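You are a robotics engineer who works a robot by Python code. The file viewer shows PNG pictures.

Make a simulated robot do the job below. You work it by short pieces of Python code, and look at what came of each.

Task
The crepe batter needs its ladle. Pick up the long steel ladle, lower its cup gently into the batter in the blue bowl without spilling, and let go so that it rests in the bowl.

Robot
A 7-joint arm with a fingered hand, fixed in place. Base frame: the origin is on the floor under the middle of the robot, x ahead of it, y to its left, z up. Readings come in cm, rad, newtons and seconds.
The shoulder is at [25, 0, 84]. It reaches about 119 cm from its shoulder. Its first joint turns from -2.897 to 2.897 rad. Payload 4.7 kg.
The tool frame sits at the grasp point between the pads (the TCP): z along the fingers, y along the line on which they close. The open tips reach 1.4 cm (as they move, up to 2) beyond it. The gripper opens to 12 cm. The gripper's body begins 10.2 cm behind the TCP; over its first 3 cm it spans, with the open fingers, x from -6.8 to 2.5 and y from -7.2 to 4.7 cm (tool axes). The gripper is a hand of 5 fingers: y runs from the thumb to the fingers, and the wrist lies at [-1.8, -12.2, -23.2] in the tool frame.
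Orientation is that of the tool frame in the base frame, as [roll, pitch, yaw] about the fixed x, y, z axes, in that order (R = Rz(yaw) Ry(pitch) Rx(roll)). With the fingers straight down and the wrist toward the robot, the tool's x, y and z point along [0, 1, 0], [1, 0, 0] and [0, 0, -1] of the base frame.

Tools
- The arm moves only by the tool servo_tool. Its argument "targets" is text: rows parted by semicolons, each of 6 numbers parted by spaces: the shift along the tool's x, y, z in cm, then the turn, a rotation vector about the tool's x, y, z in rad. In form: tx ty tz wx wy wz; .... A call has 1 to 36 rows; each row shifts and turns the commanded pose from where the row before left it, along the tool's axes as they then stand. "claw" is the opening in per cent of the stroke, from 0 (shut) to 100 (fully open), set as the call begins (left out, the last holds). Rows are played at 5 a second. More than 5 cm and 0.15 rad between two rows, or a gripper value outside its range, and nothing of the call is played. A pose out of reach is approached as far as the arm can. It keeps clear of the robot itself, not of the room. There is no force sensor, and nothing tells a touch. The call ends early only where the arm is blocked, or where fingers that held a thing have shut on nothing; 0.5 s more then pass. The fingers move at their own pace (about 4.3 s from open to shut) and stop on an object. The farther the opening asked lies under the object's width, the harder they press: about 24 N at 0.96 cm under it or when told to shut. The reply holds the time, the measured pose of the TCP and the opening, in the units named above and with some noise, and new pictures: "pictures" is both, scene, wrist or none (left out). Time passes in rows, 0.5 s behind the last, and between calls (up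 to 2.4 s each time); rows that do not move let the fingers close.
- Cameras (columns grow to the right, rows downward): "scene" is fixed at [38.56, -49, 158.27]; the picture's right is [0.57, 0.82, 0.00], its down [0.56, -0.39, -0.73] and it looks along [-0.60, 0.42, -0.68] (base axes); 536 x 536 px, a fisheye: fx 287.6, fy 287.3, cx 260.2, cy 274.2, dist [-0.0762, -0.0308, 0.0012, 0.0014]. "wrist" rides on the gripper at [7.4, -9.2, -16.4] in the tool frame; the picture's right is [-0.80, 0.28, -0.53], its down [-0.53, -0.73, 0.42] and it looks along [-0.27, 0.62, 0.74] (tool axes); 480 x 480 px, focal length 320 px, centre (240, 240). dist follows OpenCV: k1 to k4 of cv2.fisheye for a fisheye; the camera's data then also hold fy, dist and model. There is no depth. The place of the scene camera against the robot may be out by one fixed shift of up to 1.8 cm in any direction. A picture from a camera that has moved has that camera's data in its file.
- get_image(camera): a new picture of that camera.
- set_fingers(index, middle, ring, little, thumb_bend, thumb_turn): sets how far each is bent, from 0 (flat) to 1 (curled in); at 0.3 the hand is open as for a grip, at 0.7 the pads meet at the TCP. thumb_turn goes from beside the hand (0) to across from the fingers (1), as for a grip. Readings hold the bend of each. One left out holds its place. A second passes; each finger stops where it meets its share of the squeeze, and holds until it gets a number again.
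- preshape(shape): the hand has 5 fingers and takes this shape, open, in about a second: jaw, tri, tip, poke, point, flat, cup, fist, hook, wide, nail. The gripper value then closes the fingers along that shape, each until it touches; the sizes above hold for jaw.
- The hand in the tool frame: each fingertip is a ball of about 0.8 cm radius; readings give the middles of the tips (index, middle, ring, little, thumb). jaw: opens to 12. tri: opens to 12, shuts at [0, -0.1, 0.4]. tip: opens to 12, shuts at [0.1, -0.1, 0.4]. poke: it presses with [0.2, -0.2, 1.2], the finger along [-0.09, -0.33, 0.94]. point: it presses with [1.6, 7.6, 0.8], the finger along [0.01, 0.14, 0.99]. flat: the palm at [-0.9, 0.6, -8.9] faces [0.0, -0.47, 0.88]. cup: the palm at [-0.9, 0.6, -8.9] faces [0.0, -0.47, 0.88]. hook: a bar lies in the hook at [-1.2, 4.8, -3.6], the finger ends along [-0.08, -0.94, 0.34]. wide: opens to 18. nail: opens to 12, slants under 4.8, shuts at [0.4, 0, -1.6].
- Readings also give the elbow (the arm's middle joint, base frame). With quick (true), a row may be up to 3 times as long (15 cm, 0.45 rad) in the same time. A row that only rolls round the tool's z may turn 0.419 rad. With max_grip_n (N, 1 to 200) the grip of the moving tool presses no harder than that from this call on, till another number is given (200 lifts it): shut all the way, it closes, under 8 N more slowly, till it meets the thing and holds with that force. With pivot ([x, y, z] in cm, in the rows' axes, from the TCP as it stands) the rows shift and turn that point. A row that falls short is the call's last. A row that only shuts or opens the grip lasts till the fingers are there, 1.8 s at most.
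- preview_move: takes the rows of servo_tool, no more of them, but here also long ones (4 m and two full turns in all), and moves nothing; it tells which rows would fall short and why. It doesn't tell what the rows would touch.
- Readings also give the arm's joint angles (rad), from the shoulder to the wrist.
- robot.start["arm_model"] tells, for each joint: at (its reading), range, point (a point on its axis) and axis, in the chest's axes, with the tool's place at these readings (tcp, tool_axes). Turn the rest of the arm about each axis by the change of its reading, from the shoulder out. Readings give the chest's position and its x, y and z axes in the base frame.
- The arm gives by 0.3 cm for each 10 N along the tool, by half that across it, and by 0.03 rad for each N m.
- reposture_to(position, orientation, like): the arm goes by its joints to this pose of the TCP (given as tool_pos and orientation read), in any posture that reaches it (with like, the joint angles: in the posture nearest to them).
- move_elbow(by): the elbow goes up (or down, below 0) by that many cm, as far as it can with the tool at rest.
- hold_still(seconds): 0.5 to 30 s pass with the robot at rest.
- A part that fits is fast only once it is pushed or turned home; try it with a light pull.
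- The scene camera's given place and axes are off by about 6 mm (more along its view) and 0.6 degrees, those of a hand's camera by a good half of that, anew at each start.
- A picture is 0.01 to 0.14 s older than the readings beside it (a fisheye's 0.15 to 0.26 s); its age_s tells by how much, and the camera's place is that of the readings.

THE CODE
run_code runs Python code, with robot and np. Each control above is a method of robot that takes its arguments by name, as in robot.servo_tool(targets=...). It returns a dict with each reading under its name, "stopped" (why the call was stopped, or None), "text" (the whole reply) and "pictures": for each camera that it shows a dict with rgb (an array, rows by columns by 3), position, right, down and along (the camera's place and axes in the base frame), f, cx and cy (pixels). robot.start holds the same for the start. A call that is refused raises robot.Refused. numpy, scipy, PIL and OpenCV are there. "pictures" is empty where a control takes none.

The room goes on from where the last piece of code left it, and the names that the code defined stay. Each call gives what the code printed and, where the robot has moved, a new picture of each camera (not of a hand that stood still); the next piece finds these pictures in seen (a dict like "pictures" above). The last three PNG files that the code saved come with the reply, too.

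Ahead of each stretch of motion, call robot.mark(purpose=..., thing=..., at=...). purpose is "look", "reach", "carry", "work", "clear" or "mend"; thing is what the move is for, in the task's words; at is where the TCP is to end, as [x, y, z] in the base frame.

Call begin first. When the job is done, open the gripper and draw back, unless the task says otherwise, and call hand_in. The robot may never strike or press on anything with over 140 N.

Request:
begin()

```text
The code runs in /workdir/runs/start0.
time_s: 0.0
tool_pos: [20.23, 57.07, 115.12]
orientation: [3.141, 0.0, 1.571]
gripper_width: 11.96
shape: jaw
bend: [0.3, 0.3, 0.3, 0.3, 0.3, 0.97]
fingertips: [[0.75, 6.82, 0.38], [-1.23, 6.82, 0.62], [-3.29, 6.89, 0.04], [-5.11, 6.71, -2.19], [0.02, -6.85, 0.25]]
joint angles: [-1.869, 0.236, -0.019, 1.271, -0.635, 1.817, 1.761]
elbow: [20.49, 14.44, 130.35]
chest position: [24.95, 0.1, 83.96]
chest axes: [[1.0, 0.0004, -0.0001], [-0.0004, 1.0, -0.0001], [0.0001, 0.0001, 1.0]]
at 0 s; pictures: scene, wrist
```

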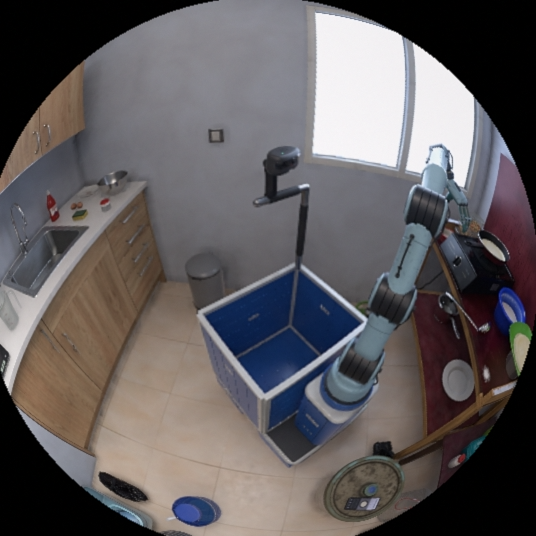

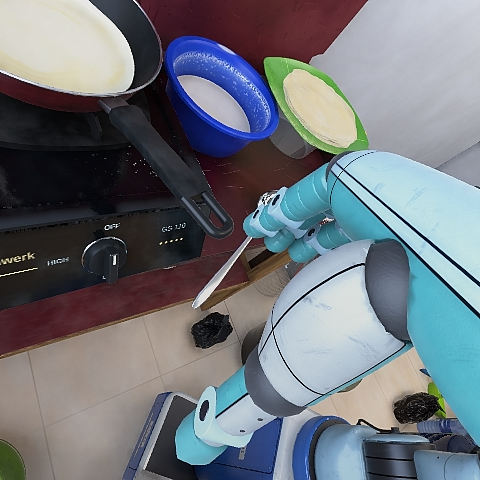

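```python
from PIL import Image
import cv2
s=robot.start
print(s.keys())
for k,v in s.items():
    if k not in('pictures','text'): print(k,v)
for c,p in s['pictures'].items():
    print(c,{k:v for k,v in p.items() if k!='rgb'})
P0=s['pictures']
Image.fromarray(P0['scene']['rgb']).crop((396,200,536,440)).resize((840,1440),Image.BICUBIC).save('a.png')
Image.fromarray(P0['wrist']['rgb']).resize((1200,1200),Image.BICUBIC).save('b.png')
```

```text
dict_keys(['stopped', 'text', 'time_s', 'tool_pos', 'orientation', 'gripper_width', 'shape', 'bend', 'fingertips', 'joint angles', 'elbow', 'chest position', 'chest axes', 'pictures', 'arm_model'])
stopped None
time_s 0.0
tool_pos [20.23, 57.07, 115.12]
orientation [3.141, 0.0, 1.571]
gripper_width 11.96
shape jaw
bend [0.3, 0.3, 0.3, 0.3, 0.3, 0.97]
fingertips [[0.75, 6.82, 0.38], [-1.23, 6.82, 0.62], [-3.29, 6.89, 0.04], [-5.11, 6.71, -2.19], [0.02, -6.85, 0.25]]
joint angles [-1.869, 0.236, -0.019, 1.271, -0.635, 1.817, 1.761]
elbow [20.49, 14.44, 130.35]
chest position [24.95, 0.1, 83.96]
chest axes [[1.0, 0.0004, -0.0001], [-0.0004, 1.0, -0.0001], [0.0001, 0.0001, 1.0]]
arm_model {'at': [-1.87012, 0.23632, -0.01955, 1.2699, -0.63478, 1.81689, 1.76139], 'range': [[-2.86234, 2.86234], [-1.46608, 2.05949], [-0.45379, 1.65806], [0.03491, 2.56563], [-2.86234, 2.86234], [-2.00713, 2.00713], [-3.00197, 3.00197]], 'point': [[0.0, -0.01, -15.99], [-0.01, -0.01, 0.01], [-1.69, 5.44, 23.71], [-4.46, 14.42, 46.61], [-8.42, 27.25, 52.01], [-17.06, 55.25, 54.48], [-12.85, 55.25, 48.89]], 'axis': [[0.0001, 0.0001, -1.0], [-0.9556, -0.2948, -0.0001], [-0.9556, -0.2948, -0.0001], [-0.9556, -0.2948, -0.0001], [-0.2938, 0.9522, 0.0842], [-0.7841, -0.1897, -0.591], [0.6018, 0.0005, -0.7986]], 'slides': [False, False, False, False, False, False,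 False], 'tcp': [-4.81, 57.04, 31.26], 'tool_axes': [[-0.0004, 1.0, 0.0003], [1.0, 0.0004, 0.0], [0.0, 0.0003, -1.0]]}
scene {'position': array([ 38.56, -49.  , 158.27]), 'right': array([0.5727, 0.8198, 0.    ]), 'down': array([ 0.558 , -0.3898, -0.7326]), 'along': array([-0.6006,  0.4195, -0.6807]), 'f': 287.6, 'cx': 260.2, 'cy': 274.2, 'fy': 287.3, 'dist': array([-0.0762, -0.0308,  0.0012,  0.0014]), 'model': 'fisheye', 'age_s': 0.211}
wrist {'position': array([ 10.99,  64.37, 131.56]), 'right': array([ 0.2801, -0.8026,  0.5266]), 'down': array([-0.7322, -0.5334, -0.4235]), 'along': array([ 0.6207, -0.267 , -0.7371]), 'f': 320.3, 'cx': 240.0, 'cy': 240.0, 'age_s': 0.101}
at 0 s; pictures: a.png, b.png
```

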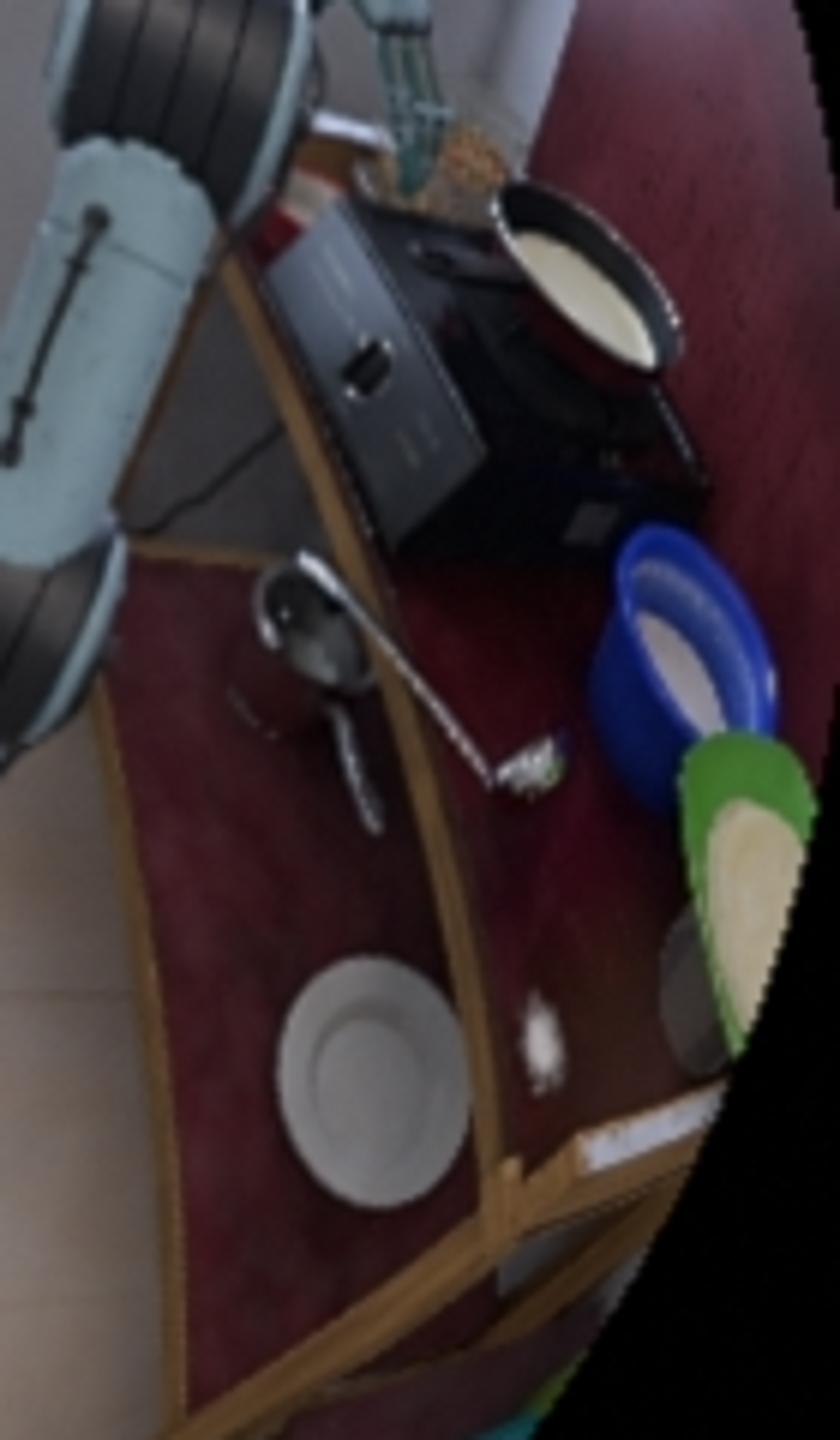

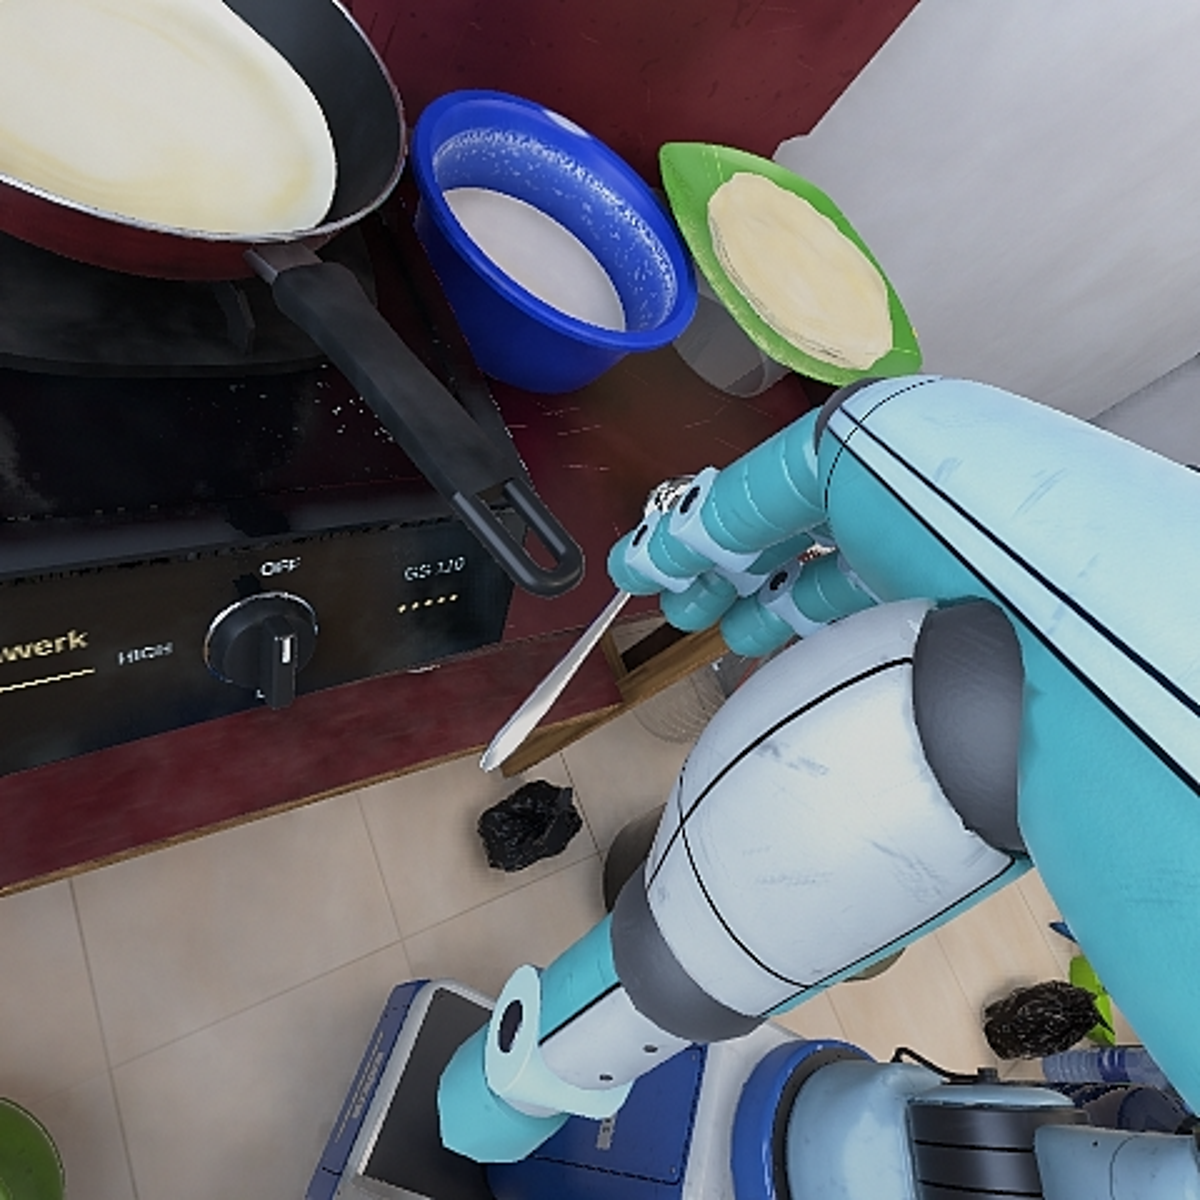

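```python
from scipy.spatial.transform import Rotation as Rot
from scipy.optimize import least_squares
np.set_printoptions(precision=2,suppress=True)
def ray(p,u,v):
    if p.get('model')=='fisheye':
        x=(u-p['cx'])/p['f']; y=(v-p['cy'])/p['fy']; td=np.hypot(x,y); k=p['dist']; t=td
        for _ in range(50):
            f=t*(1+k[0]*t**2+k[1]*t**4+k[2]*t**6+k[3]*t**8)-td
            t-=f/(1+3*k[0]*t**2+5*k[1]*t**4+7*k[2]*t**6+9*k[3]*t**8)
        d=np.array([x/td*np.sin(t),y/td*np.sin(t),np.cos(t)])
    else:
        d=np.array([(u-p['cx'])/p['f'],(v-p['cy'])/p['f'],1.]); d/=np.linalg.norm(d)
    D=d[0]*p['right']+d[1]*p['down']+d[2]*p['along']
    return np.array(p['position'],float),D/np.linalg.norm(D)
def proj(p,X):
    X=np.atleast_2d(X)-p['position']
    x=X@p['right'];y=X@p['down'];z=X@p['along']
    if p.get('model')=='fisheye':
        r=np.hypot(x,y);t=np.arctan2(r,z);k=p['dist']
        td=t*(1+k[0]*t**2+k[1]*t**4+k[2]*t**6+k[3]*t**8)
        return np.c_[p['cx']+p['f']*td*x/r,p['cy']+p['fy']*td*y/r]
    return np.c_[p['cx']+p['f']*x/z,p['cy']+p['f']*y/z]
def tri(*rs):
    A=np.zeros((3,3));b=np.zeros(3)
    for o,d in rs:
        M=np.eye(3)-np.outer(d,d);A+=M;b+=M@o
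    X=np.linalg.solve(A,b)
    return X,[float(np.round(np.linalg.norm(np.cross(X-o,d)),2)) for o,d in rs]
def atz(r,z): return r[0]+r[1]*(z-r[0][2])/r[1][2]
def avg(cam,n=8):
    ps=[robot.get_image(camera=cam)['pictures'][cam] for _ in range(n)]
    p=dict(ps[0]); p['rgb']=np.mean([q['rgb'].astype(float) for q in ps],0).round().astype(np.uint8)
    for k in('position','right','down','along'): p[k]=np.mean([q[k] for q in ps],0)
    return p
from PIL import ImageDraw
def crop(p,box,sc,name,gamma=1.0,pts=None,lines=None,step=10):
    a=(255*(p['rgb']/255.)**gamma).astype(np.uint8)
    im=Image.fromarray(a).crop(box).resize(((box[2]-box[0])*sc,(box[3]-box[1])*sc),Image.BICUBIC)
    d=ImageDraw.Draw(im)
    T=lambda u,v:((u-box[0]+.5)*sc,(v-box[1]+.5)*sc)
    for u in range(-(-box[0]//step)*step,box[2],step):
        x,_=T(u,0); d.line([x,0,x,8],fill='yellow'); d.text((x+2,8),str(u),fill='yellow')
    for v in range(-(-box[1]//step)*step,box[3],step):
        _,y=T(0,v); d.line([0,y,8,y],fill='yellow'); d.text((10,y-5),str(v),fill='yellow')
    if pts is not None:
        for u,v in proj(p,np.array(pts)):
            x,y=T(u,v); d.ellipse([x-2,y-2,x+2,y+2],fill='lime')
    if lines is not None:
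        for L in lines:
            d.line([T(u,v) for u,v in proj(p,np.array(L))],fill='lime')
    im.save(name)
S0=avg('scene',12);W0=avg('wrist',8)
print(W0['position'],W0['along'])
crop(S0,(430,280,536,360),12,'a.png',0.7)
crop(W0,(180,170,340,320),8,'b.png',0.7)
crop(W0,(150,20,380,180),6,'c.png',0.7)
```

```text
[ 10.99  64.37 131.56] [ 0.62 -0.27 -0.74]
at 0 s; pictures: a.png, b.png, c.png
```

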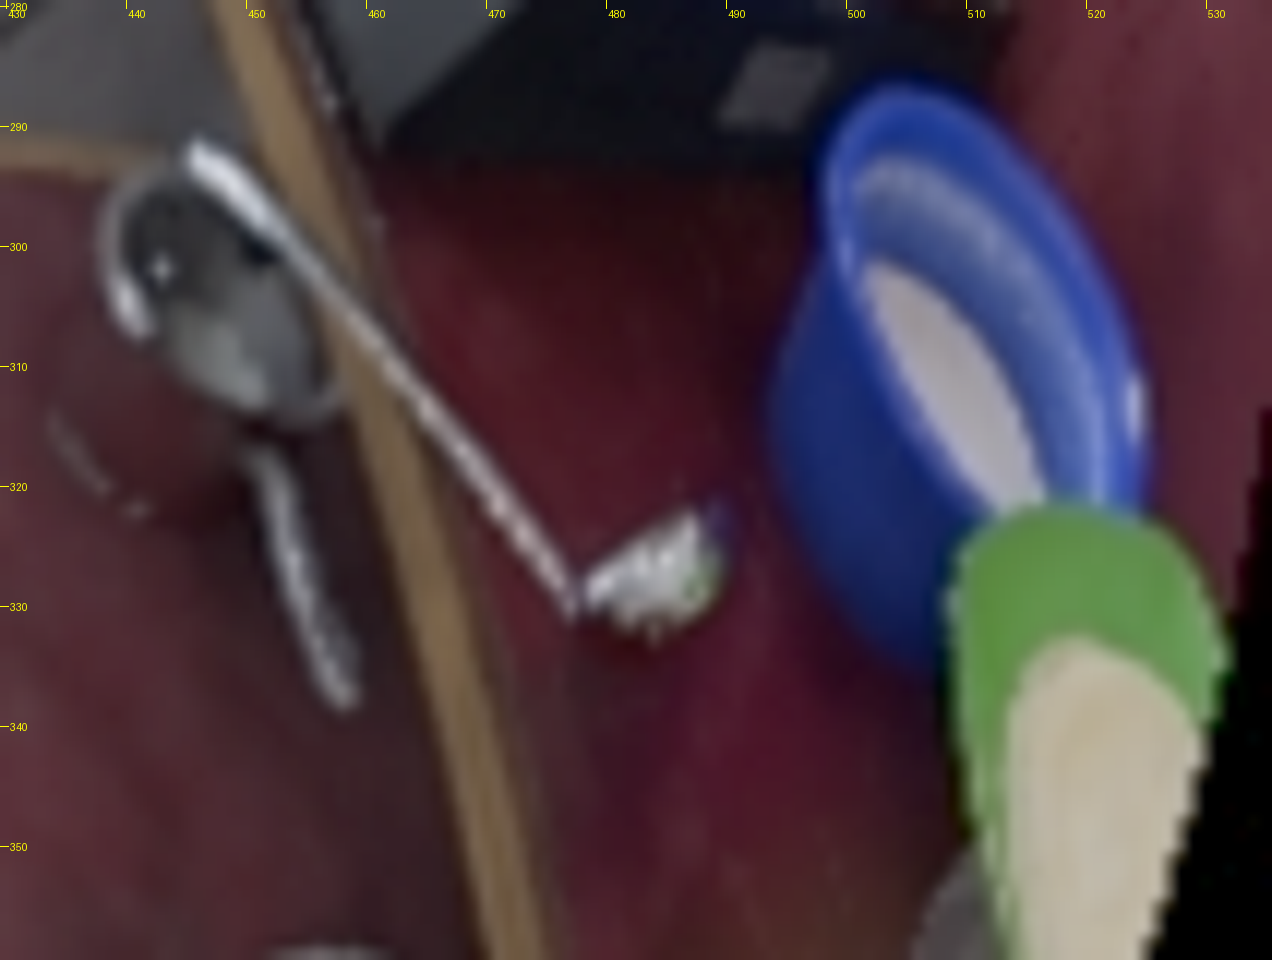

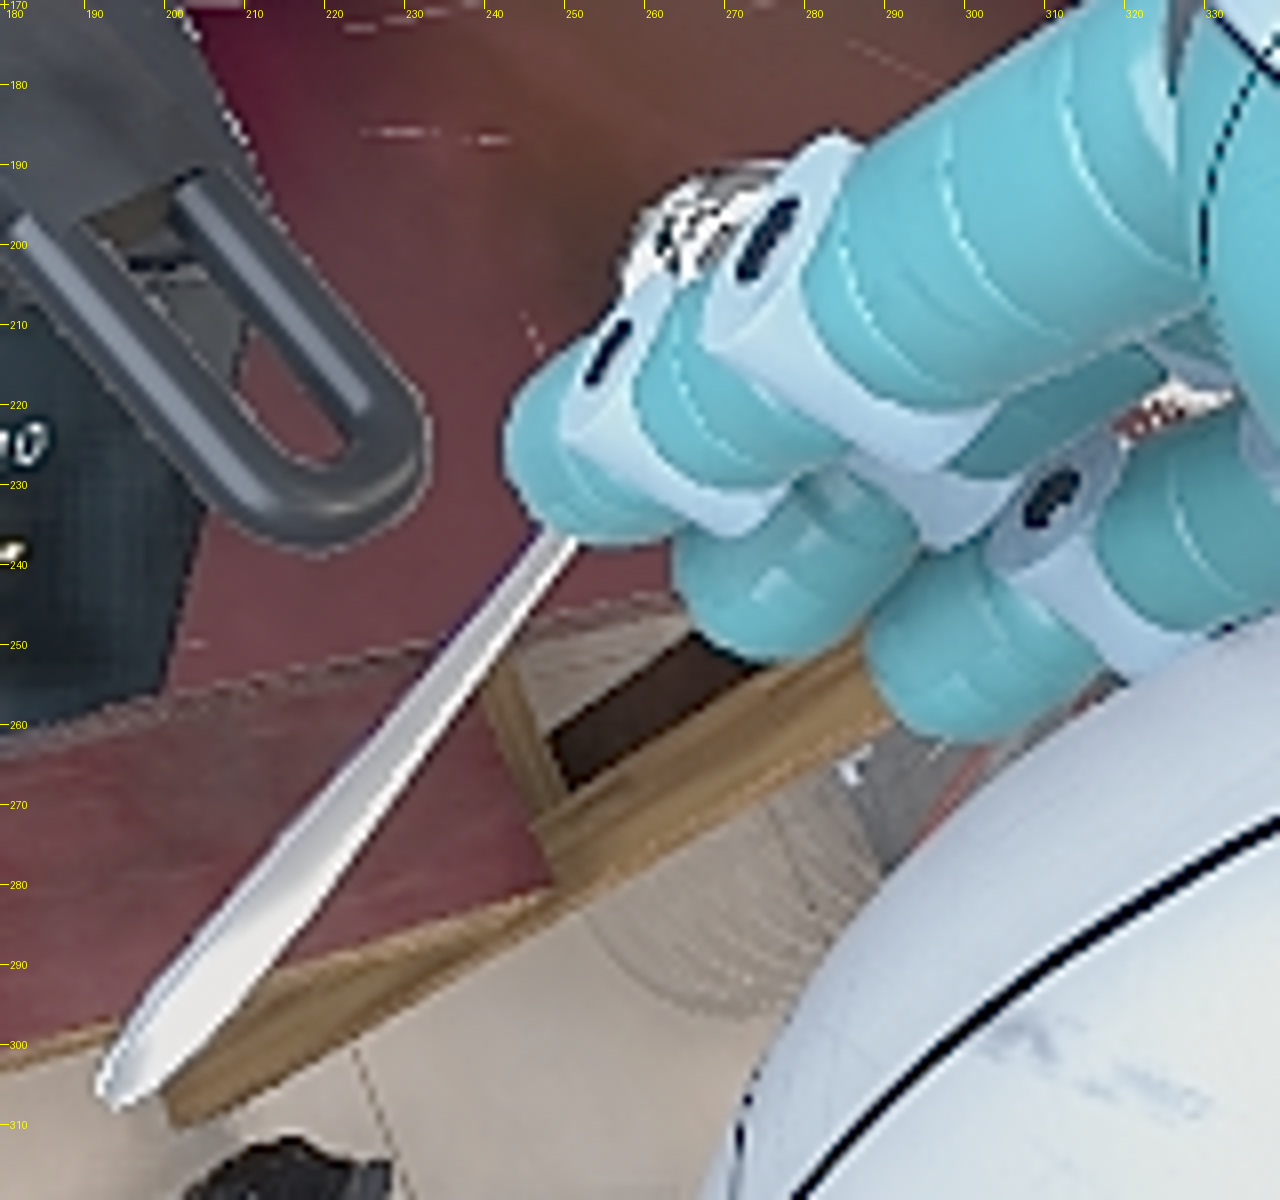

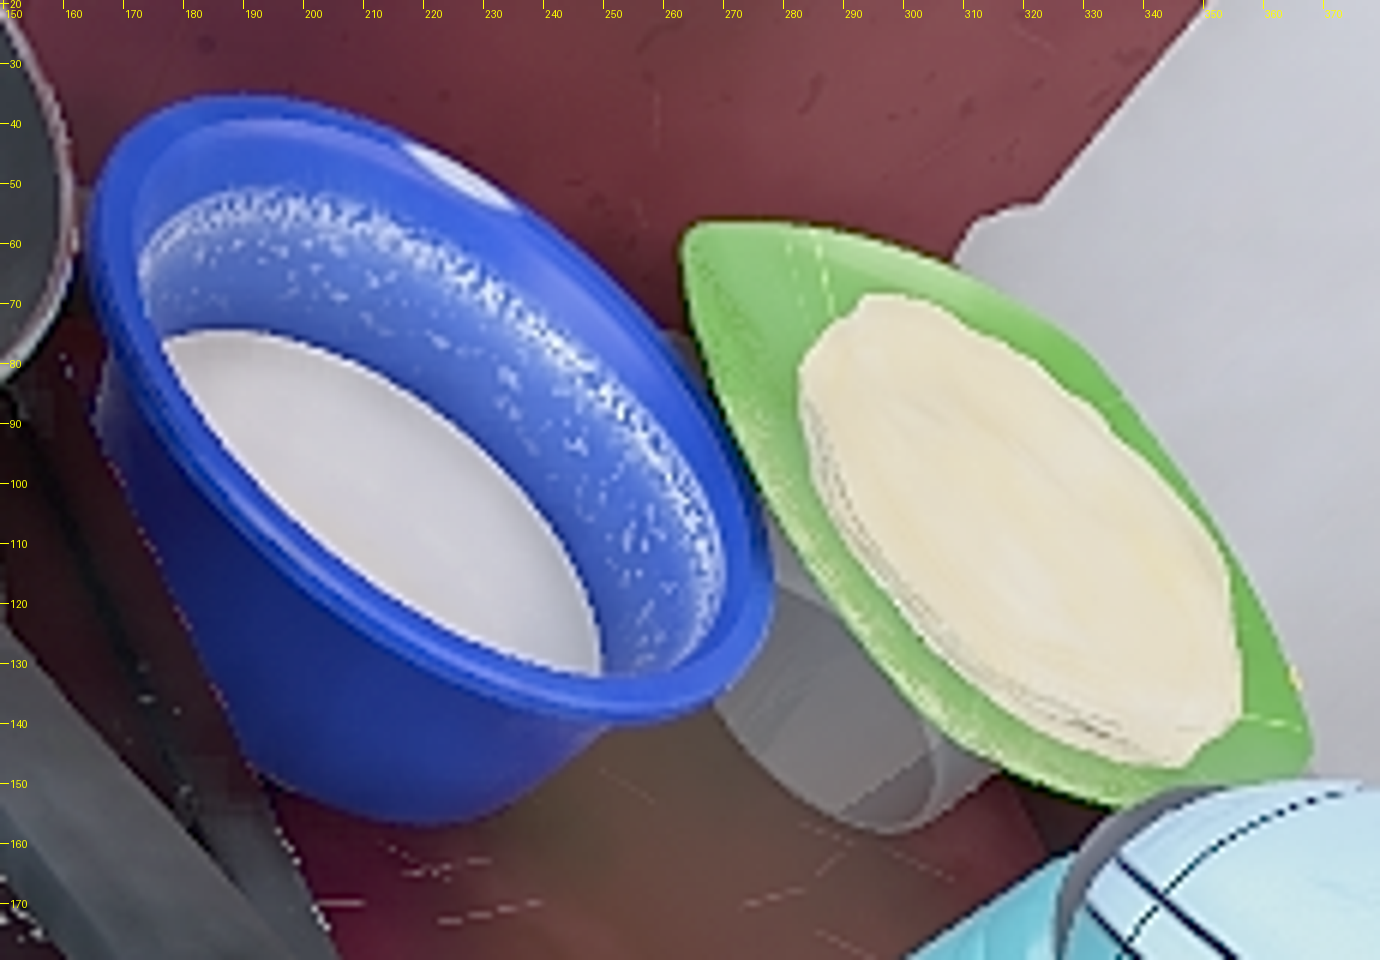

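```python
print('handle end',tri(ray(S0,445.5,291.5),ray(W0,192.5,307)))
print('stove corner',tri(ray(S0,461.5,291.5),ray(W0,199.5,256)))
print('stove top corner',tri(ray(S0,477,275.5),ray(W0,211,200)))
print('pan handle end',tri(ray(S0,464.5,241.5),ray(W0,227,234)))
print('knob',tri(ray(S0,456.5,261),ray(W0,108,261)))
print('cup',tri(ray(S0,484,327),ray(W0,273,206)))
print('flour',tri(ray(S0,486,373),ray(W0,330,222)))
def plane(p,a,b):
    o,d1=ray(p,*a);_,d2=ray(p,*b);n=np.cross(d1,d2);return o,n/np.linalg.norm(n)
def hit(r,pl): return r[0]+r[1]*((pl[0]-r[0])@pl[1])/(r[1]@pl[1])
pl=plane(W0,(194,305.5),(250,236.5))
for uv in [(445.5,291.5),(451,297),(456,302.5),(465,313.5),(471,321.5),(477.3,330)]:
    print(uv,hit(ray(S0,*uv),pl))
def circ(c,r,n=360):
    t=np.linspace(0,2*np.pi,n);return np.c_[c[0]+r*np.cos(t),c[1]+r*np.sin(t),np.full(n,c[2])]
def fitc(obs,x0):
    def f(x):
        out=[]
        for p,pts in obs:
            q=proj(p,circ(x[:3],x[3],3000))
            out+=[np.min(np.linalg.norm(q-np.array(u),axis=1)) for u in pts]
        return out
    r=least_squares(f,x0,diff_step=1e-4);return r.x,np.round(r.fun,1)
cw=lambda x,y:(150+x/6-.5,20+y/6-.5)
cs=lambda x,y:(430+x/12-.5,280+y/12-.5)
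rimW=[cw(*q) for q in [(90,240),(115,150),(180,103),(250,94),(350,108),(450,148),(560,220),(660,320),(740,450),(772,570),(745,665),(680,712),(560,712),(400,650),(260,545),(140,390)]]
rimS=[cs(*q) for q in [(825,180),(850,105),(900,83),(970,108),(1050,180),(1110,280),(1147,400),(1146,480),(850,320),(900,420),(965,505)]]
print(fitc([(W0,rimW),(S0,rimS)],[60,60,100,10]))
batW=[cw(*q) for q in [(165,340),(230,330),(330,350),(440,405),(520,480),(580,570),(600,660)]]
batS=[cs(*q) for q in [(865,262),(910,270),(970,325),(1015,400),(1043,490)]]
print(fitc([(W0,batW),(S0,batS)],[60,60,95,8]))
```

```text
handle end (array([29.95, 51.59, 88.18]), [1.43, 1.43])
stove corner (array([36.25, 54.79, 91.57]), [1.18, 1.18])
stove top corner (array([ 38.87,  58.78, 100.65]), [0.87, 0.87])
pan handle end (array([ 27.05,  57.8 , 110.35]), [1.27, 1.27])
knob (array([26.34, 65.03, 96.07]), [1.13, 1.13])
cup (array([54.47, 46.21, 92.14]), [1.03, 1.03])
flour (array([66.01, 29.85, 89.32]), [0.21, 0.21])
(445.5, 291.5) [28.55 52.42 86.8 ]
(451, 297) [32.27 51.49 87.14]
(456, 302.5) [35.76 50.59 87.34]
(465, 313.5) [42.35 48.85 87.48]
(471, 321.5) [46.96 47.62 87.49]
(477.3, 330) [51.93 46.32 87.6 ]
(array([66.36, 65.58, 99.6 , 11.82]), array([0.6, 1.4, 0.7, 0.1, 1.2, 2. , 2.3, 1.7, 0.1, 1.2, 2.3, 1.1, 0.2,
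       0.7, 0.8, 0.1, 3.3, 2.7, 1.2, 0.5, 0.9, 1.1, 1.2, 1.7, 3.5, 3.2,
       2.5]))
(array([66.74, 65.57, 93.13,  9.12]), array([0.1, 0.1, 0.2, 1. , 0.6, 0.3, 0.8, 1.1, 0. , 1.2, 1.7, 2. ]))
at 0 s; pictures: none, as the robot has not moved
```

```python
def virt(p,target,f,size=(1100,900),up=(0,0,1)):
    a=np.array(target,float)-p['position'];a/=np.linalg.norm(a)
    r=np.cross(a,up);r/=np.linalg.norm(r);d=np.cross(a,r)
    U,V=np.meshgrid(np.arange(size[0]),np.arange(size[1]))
    D=a+((U-size[0]/2)/f)[...,None]*r+((V-size[1]/2)/f)[...,None]*d
    q=proj(p,p['position']+D.reshape(-1,3)).reshape(size[1],size[0],2).astype(np.float32)
    im=cv2.remap(p['rgb'],q[...,0],q[...,1],cv2.INTER_LANCZOS4)
    return dict(rgb=im,position=p['position'],right=r,down=d,along=a,f=f,cx=size[0]/2,cy=size[1]/2)
V=virt(S0,[45,55,95],1100);crop(V,(0,0,1100,900),1,'a.png',0.7,step=100)
V=virt(S0,[45,48,90],3500);crop(V,(0,0,1100,900),1,'b.png',0.6,step=100)
def pose(r): return np.array(r['tool_pos'],float),Rot.from_euler('xyz',r['orientation']).as_matrix()
p0,R0=pose(s)
tips=p0+np.array(s['fingertips'])@R0.T
crop(S0,(400,130,500,250),9,'c.png',0.7,pts=list(tips)+[s['elbow'],W0['position']])
```

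```text
at 0 s; pictures: a.png, b.png, c.png
```

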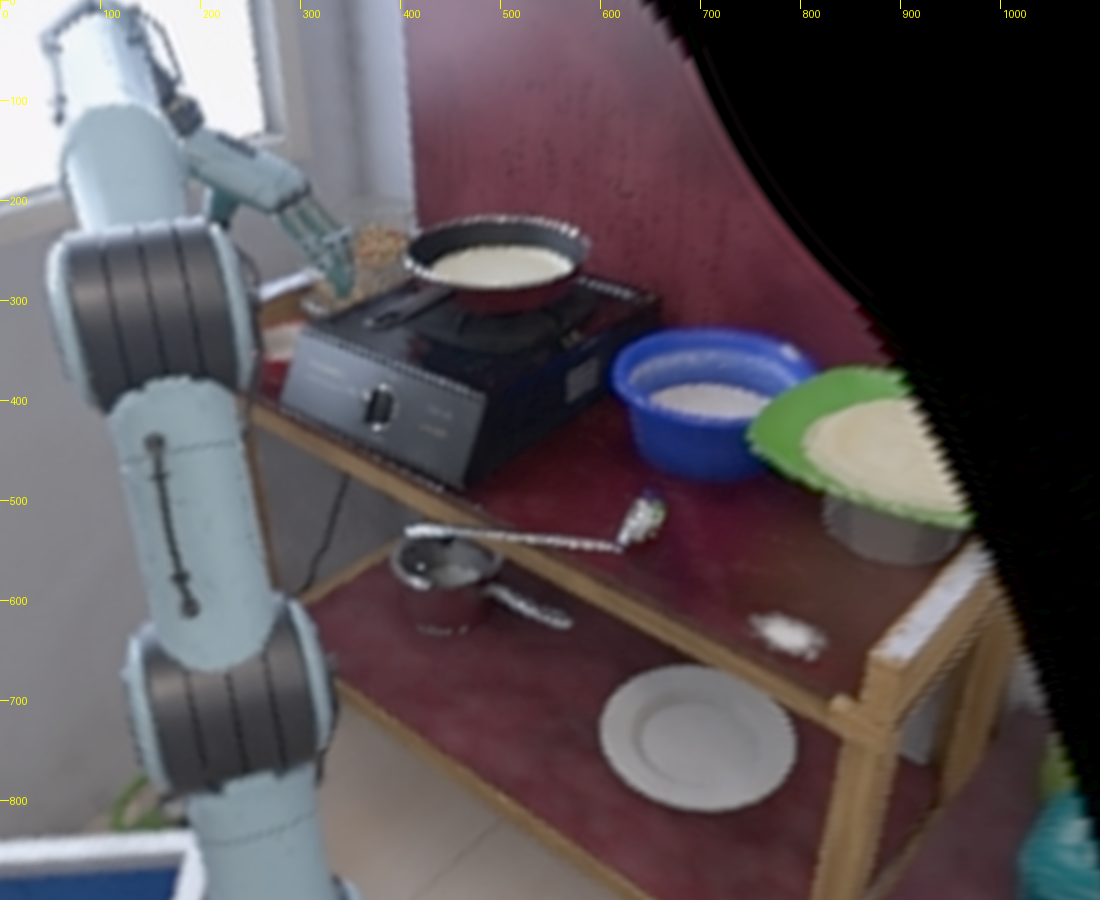

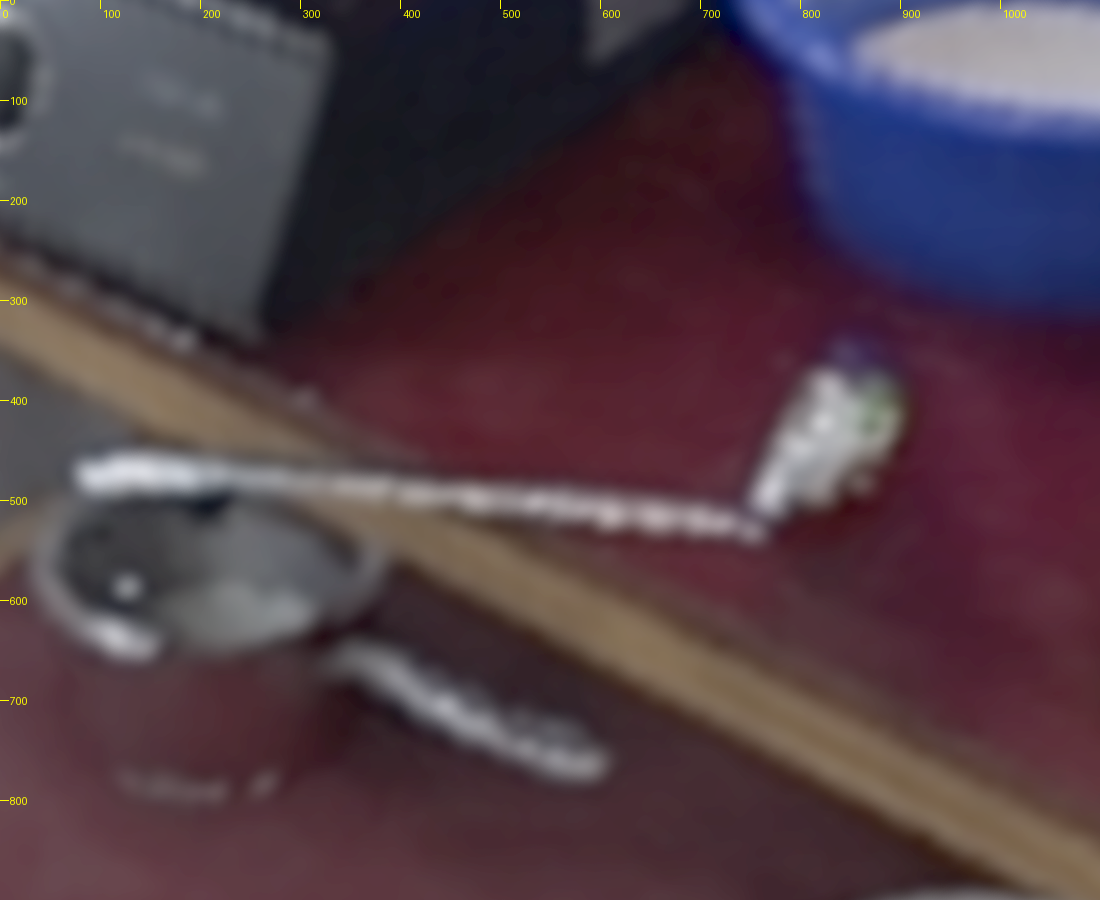

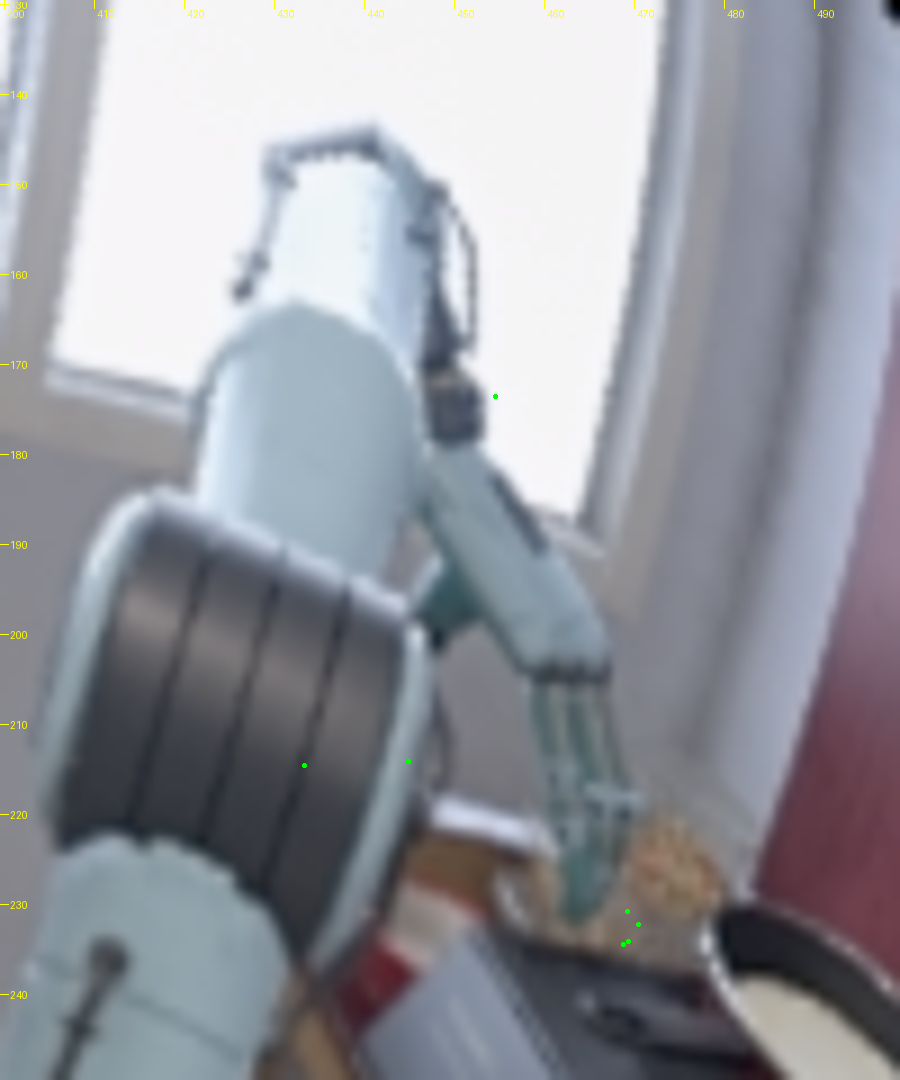

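```python
from scipy.spatial.transform import Slerp
def Rdown(yaw_deg): return Rot.from_euler('xyz',[np.pi,0,np.radians(yaw_deg)]).as_matrix()
def rows_from(p,R,poses):
    out=[]
    for q,Q in poses:
        t=R.T@(np.array(q)-p); w=Rot.from_matrix(R.T@Q).as_rotvec()
        out.append(np.r_[t,w]); p,R=np.array(q,float),Q
    return np.array(out)
def txt(rows): return '; '.join(' '.join('%.4f'%v for v in r) for r in rows)
def bez(P,t):
    P=[np.array(x,float) for x in P]
    while len(P)>1: P=[(1-t)*a+t*b for a,b in zip(P,P[1:])]
    return P[0]
def ease(n,k=0.7):
    t=np.arange(1,n+1)/n; return (1-k)*t+k*(3*t**2-2*t**3)
def path(P,Ra,Rb,n,rf=lambda t:t):
    sl=Slerp([0,1],Rot.from_matrix([Ra,Rb]))
    return [(bez(P,t),sl(np.clip(rf(t),0,1)).as_matrix()) for t in ease(n)]
def show(r):
    for k in('stopped','time_s','tool_pos','orientation','gripper_width','bend','fingertips','joint angles','elbow'): print(k,r.get(k))
cp,cR=p0.copy(),Rdown(90)
poses=path([cp,(20.5,49,115),(22,46.5,109)],cR,Rdown(100),7,rf=lambda t:t*t)
rows=rows_from(cp,cR,poses)
print(robot.preview_move(targets=txt(rows))['text'])
robot.mark(purpose='reach',thing='long steel ladle',at=[33,50.5,88.5])
r=robot.preshape(shape='tri');show(r)
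r=robot.servo_tool(targets=txt(rows),claw=50);show(r)
cp,cR=poses[-1]
```

```text
every row is in reach
fingertips at the last pose, as now bent (base frame): [[28.5, 48.4, 108.7], [28.9, 46.4, 108.6], [29.3, 44.4, 109.1], [29.5, 42.6, 111.3], [15.2, 45.3, 108.8]]
stopped None
time_s 0.9
tool_pos [20.25, 57.07, 115.13]
orientation [3.141, 0.0, 1.571]
gripper_width 11.84
bend [0.31, 0.3, 0.94, 0.92, 0.31, 0.97]
fingertips [[0.97, 6.83, 0.31], [-1.11, 6.79, 0.45], [-3.06, -0.98, -6.41], [-4.37, -1.0, -6.74], [0.03, -6.95, 0.13]]
joint angles [-1.871, 0.237, -0.019, 1.269, -0.635, 1.817, 1.761]
elbow [20.49, 14.44, 130.35]
stopped None
time_s 2.9
tool_pos [22.08, 46.33, 109.22]
orientation [-3.14, -0.003, 1.749]
gripper_width 5.97
bend [0.5, 0.5, 0.95, 0.96, 0.5, 1.0]
fingertips [[1.04, 3.76, 0.5], [-0.98, 3.75, 0.52], [-3.03, -0.89, -6.63], [-4.25, -1.02, -7.28], [-0.02, -3.94, 0.37]]
joint angles [-1.904, -0.099, 0.082, 1.693, -0.635, 1.578, 1.763]
elbow [24.39, 1.29, 132.68]
at 3 s; pictures: scene, wrist
```

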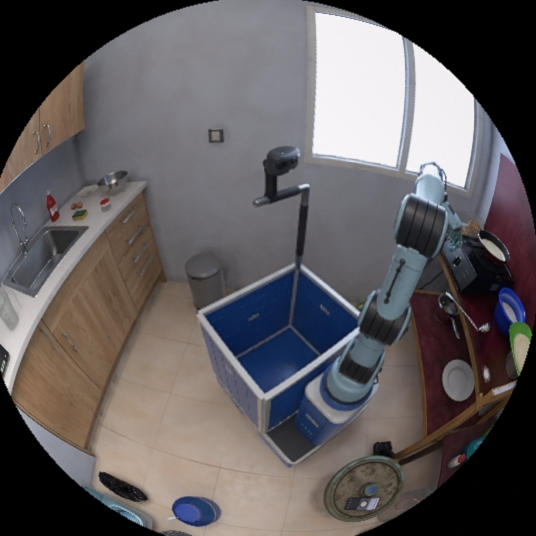

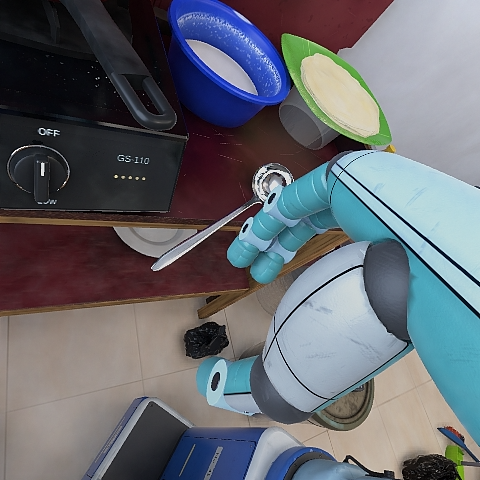

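```python
r1=r
W1=avg('wrist',8);S1=avg('scene',8)
print({k:v for k,v in W1.items() if k!='rgb'})
crop(W1,(140,150,310,290),8,'a.png',0.7)
crop(W1,(0,0,300,240),4,'b.png',0.6,step=20)
crop(W0,(0,100,300,340),4,'c.png',0.6,step=20)
```

```text
{'position': array([ 11.72,  51.8 , 125.56]), 'right': array([ 0.42, -0.74,  0.52]), 'down': array([-0.63, -0.65, -0.42]), 'along': array([ 0.66, -0.15, -0.74]), 'f': 320.3, 'cx': 240.0, 'cy': 240.0, 'age_s': 0.094}
at 3 s; pictures: a.png, b.png, c.png
```

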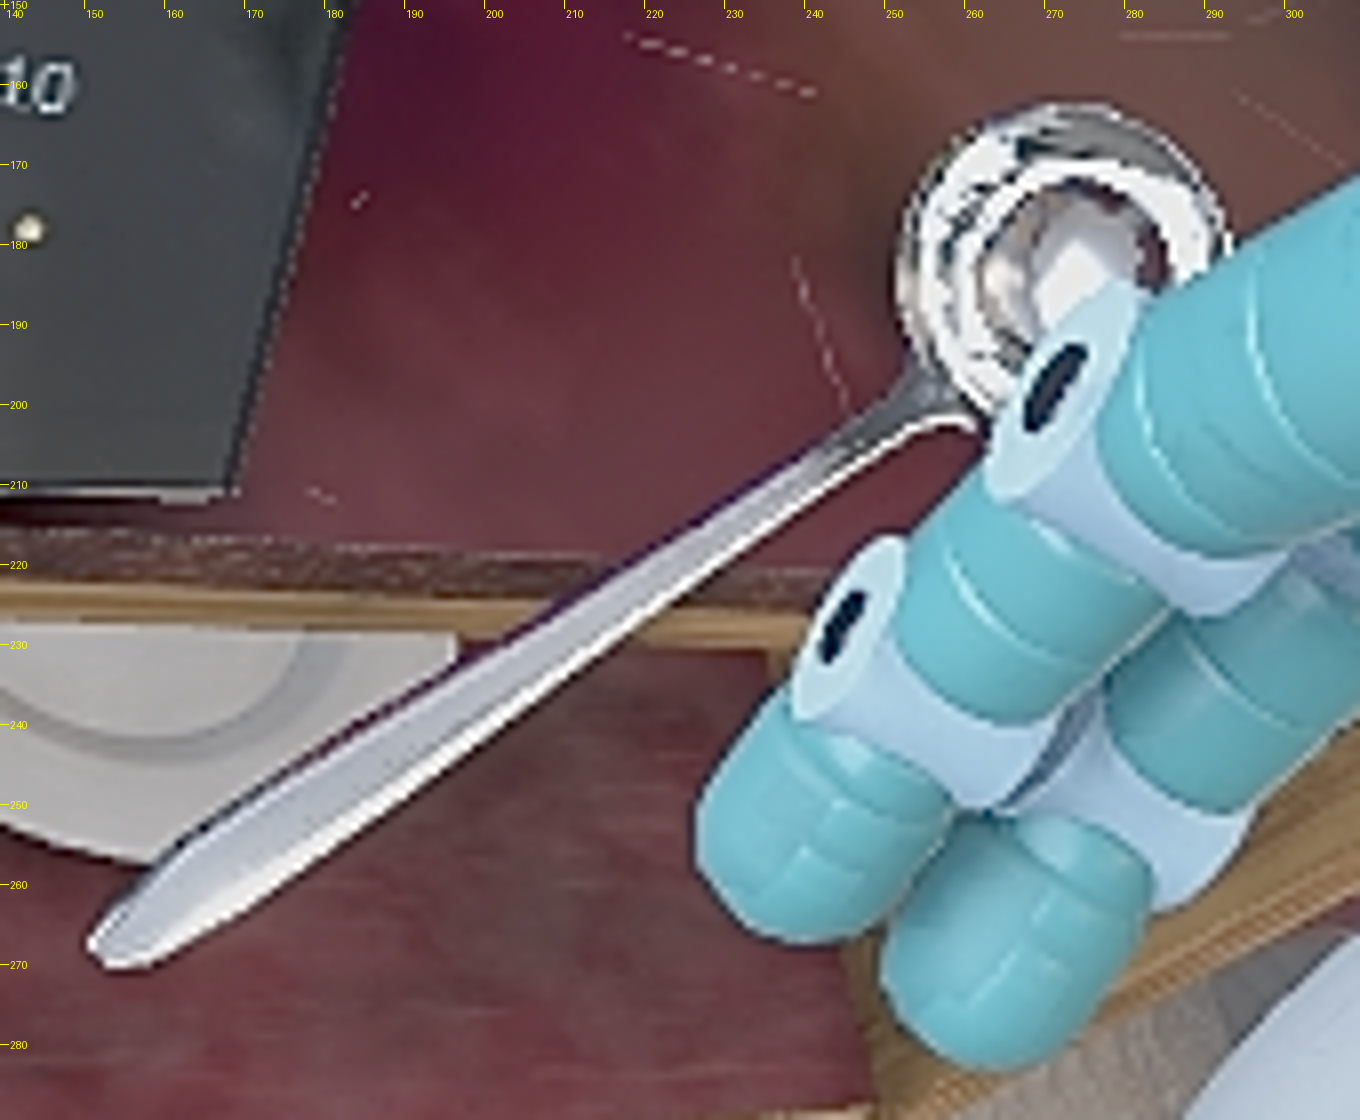

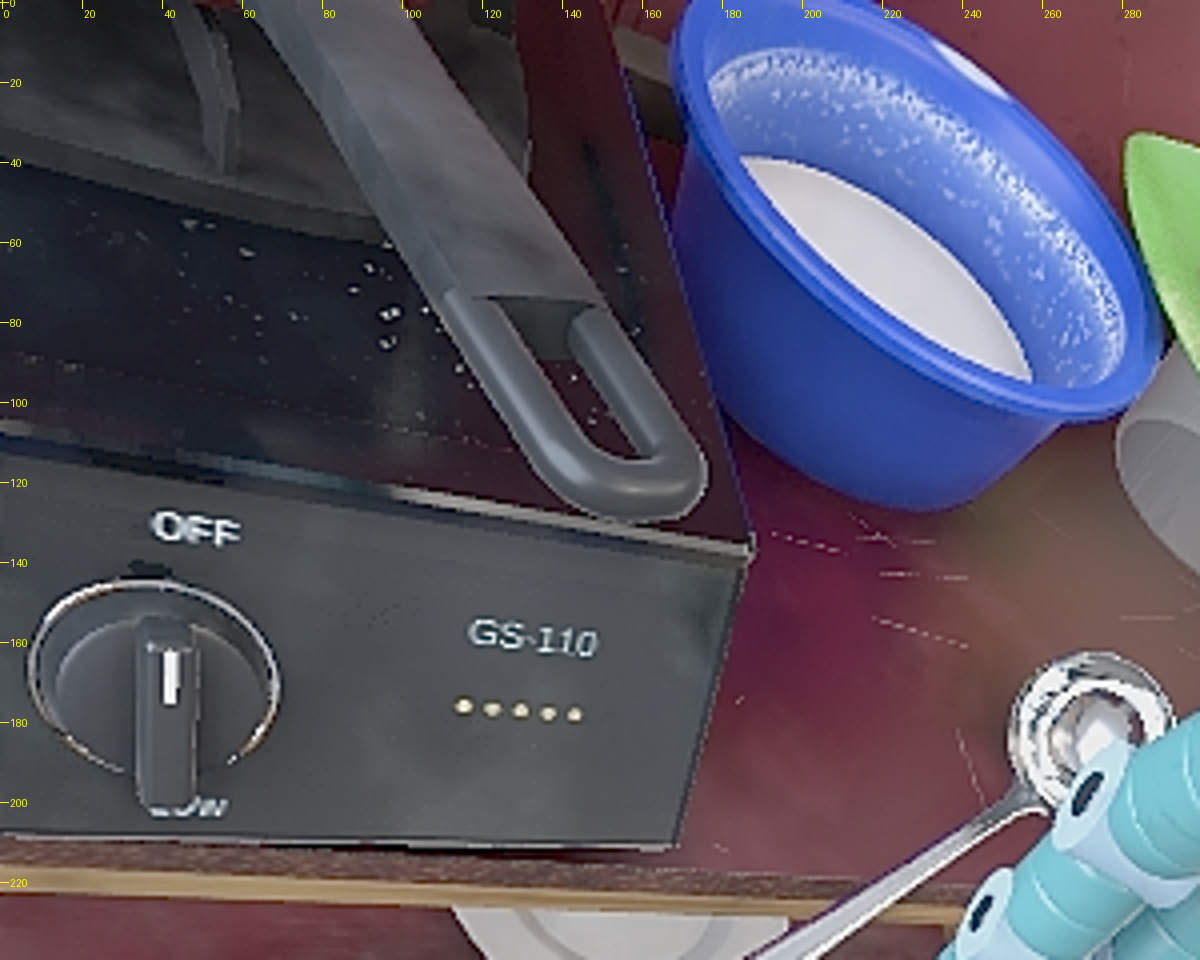

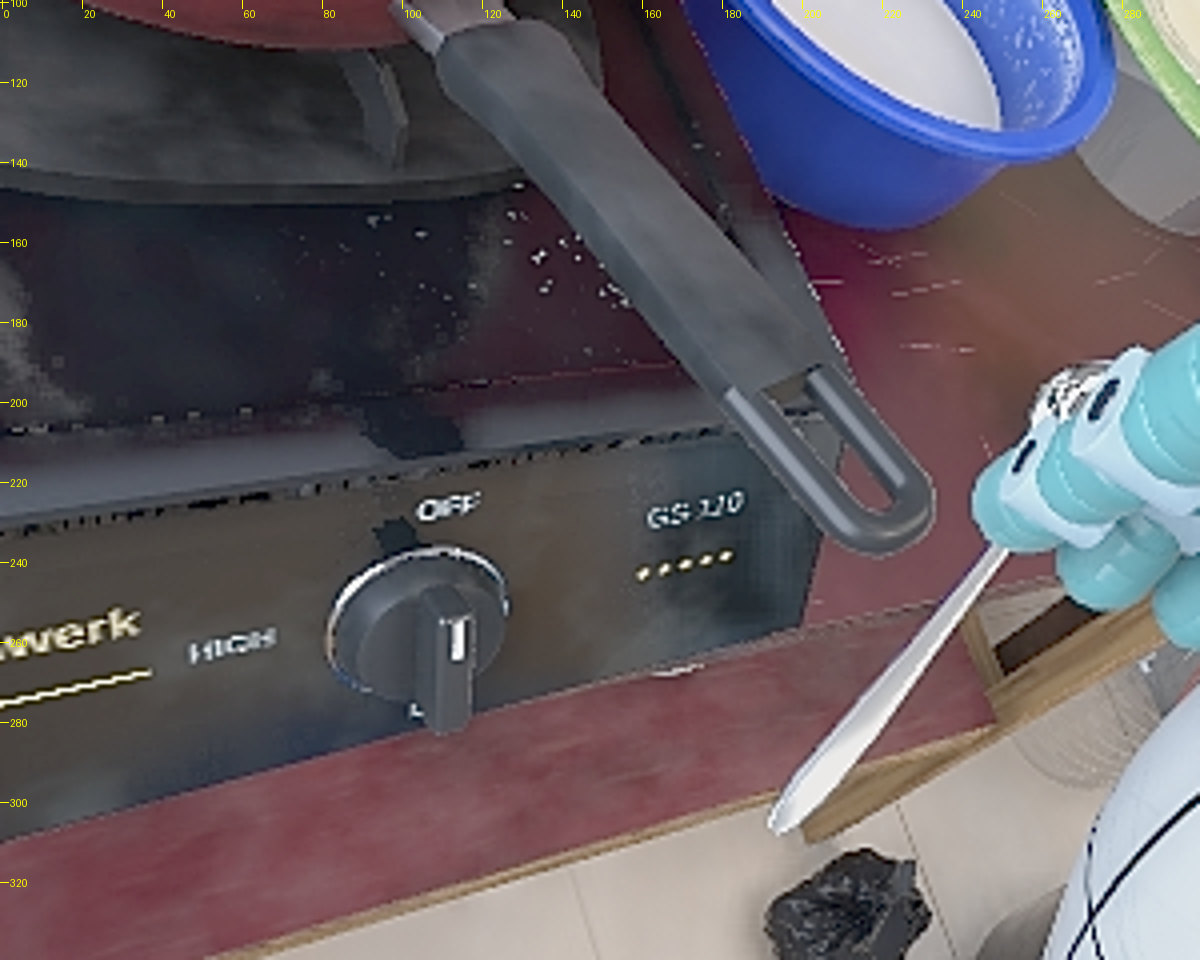

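```python
a1=lambda x,y:(140+x/8-.5,150+y/8-.5)
b1=lambda x,y:(x/4-.5,y/4-.5)
b0=lambda x,y:(x/4-.5,100+y/4-.5)
a0=lambda x,y:(180+x/8-.5,170+y/8-.5)
M={'hend':(a0(103,1100),a1(95,955)),
'dot1':(b0(643,573),b1(464,706)),'dot5':(b0(726,555),b1(574,715)),
'knobtop':(b0(458,620),b1(171,652)),'knobbot':(b0(457,659),b1(170,703)),
'stovecorner':(a0(163,692),a1(228,487)),
'speck1':(b0(539,257),b1(390,313)),'speck2':(b0(545,289),b1(388,343)),'speck3':(b0(421,234),b1(247,252)),
'scr1':(a0(508,140),a1(815,93)),'scr2':(b0(962,283),b1(968,578)),'scr3':(b0(893,295),b1(880,573)),'scr4':(a0(525,315),a1(795,258)),
'panh1':(b0(757,393),b1(485,297)),'panh2':(b0(877,508),b1(630,459)),
'bowlmark':(cw(460,177),b1(970,70)),
'cuptop':(a0(760,162),a1(1070,103)),
}
for k,(u0,u1) in M.items(): print(k,*tri(ray(W0,*u0),ray(W1,*u1)))
pl=plane(W0,(194,305.5),(249.5,236))
for uv in [a1(95,955),a1(250,848),a1(440,732),a1(600,615),a1(800,482),a1(950,385)]:
    print(uv,hit(ray(W1,*uv),pl))
pl=plane(W0,a0(0,740),a0(660,597))
for uv in [a1(0,530),a1(560,555),a1(850,570)]:
    print('edge',uv,hit(ray(W1,*uv),pl))
rimW1=[b1(*q) for q in [(690,3),(670,55),(690,130),(760,230),(860,320),(960,385),(1060,420),(1130,400),(1162,340),(1140,260),(1080,165),(1000,80),(900,10)]]
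print(fitc([(W0,rimW),(W1,rimW1)],[66,65,100,11]))
batW1=[b1(*q) for q in [(742,157),(800,162),(870,195),(940,250),(1000,320),(1030,375)]]
print(fitc([(W0,batW),(W1,batW1)],[66,65,93,9]))
p1,R1=pose(r1);tips1=p1+np.array(r1['fingertips'])@R1.T
print(proj(W1,tips1))
crop(W1,(170,200,330,420),6,'a.png',0.7,pts=tips1)
```

```text
hend [31.97 51.6  87.04] [0.0, 0.0]
dot1 [33.88 61.35 94.93] [0.01, 0.01]
dot5 [36.18 59.26 94.98] [0.01, 0.01]
knobtop [27.67 65.23 97.86] [0.01, 0.01]
knobbot [27.13 64.69 96.94] [0.02, 0.02]
stovecorner [37.74 54.96 91.36] [0.02, 0.02]
speck1 [38.76 69.3  99.58] [0.03, 0.03]
speck2 [37.85 68.58 99.58] [0.05, 0.05]
speck3 [36.96 72.21 99.55] [0.02, 0.02]
scr1 [59.91 52.13 88.08] [0.03, 0.03]
scr2 [63.25 54.25 88.44] [0.06, 0.06]
scr3 [59.32 57.2  88.32] [0.05, 0.05]
scr4 [54.57 50.1  88.58] [0.03, 0.03]
panh1 [ 30.6   62.38 109.27] [0.02, 0.02]
panh2 [ 29.89  58.65 109.23] [0.13, 0.13]
bowlmark [78.63 69.92 98.74] [0.01, 0.01]
cuptop [57.49 47.98 94.3 ] [0.02, 0.02]
(151.375, 268.875) [31.88 51.6  87.22]
(170.75, 255.5) [35.1  50.82 87.52]
(194.5, 241.0) [39.83 49.52 87.12]
(214.5, 226.375) [43.9  48.59 87.83]
(239.5, 209.75) [50.1  47.02 88.03]
(258.25, 197.625) [55.61 45.59 88.04]
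edge (139.5, 215.75) [36.18 57.38 88.42]
edge (209.5, 218.875) [43.59 49.96 88.75]
edge (245.75, 220.75) [48.39 45.22 88.79]
(array([68.58, 65.68, 98.4 , 12.22]), array([0.3, 1.4, 1. , 0.4, 0.9, 1.7, 2. , 1.5, 0. , 1. , 1.7, 0.3, 0.6,
       1.5, 1.5, 0.6, 2. , 0.1, 1. , 0.7, 0.1, 0.6, 1.2, 1.6, 0.6, 0.2,
       0.6, 1.8, 2. ]))
(array([68.79, 65.75, 91.77,  9.35]), array([0.2, 0.3, 0. , 1. , 0.8, 0.6, 0.1, 0.2, 0.5, 0.2, 1. , 1. , 0.1]))
[[236.81 252.94]
 [259.64 268.  ]
 [357.1  313.04]
 [386.7  324.25]
 [213.81 368.76]]
at 3 s; pictures: a.png
```

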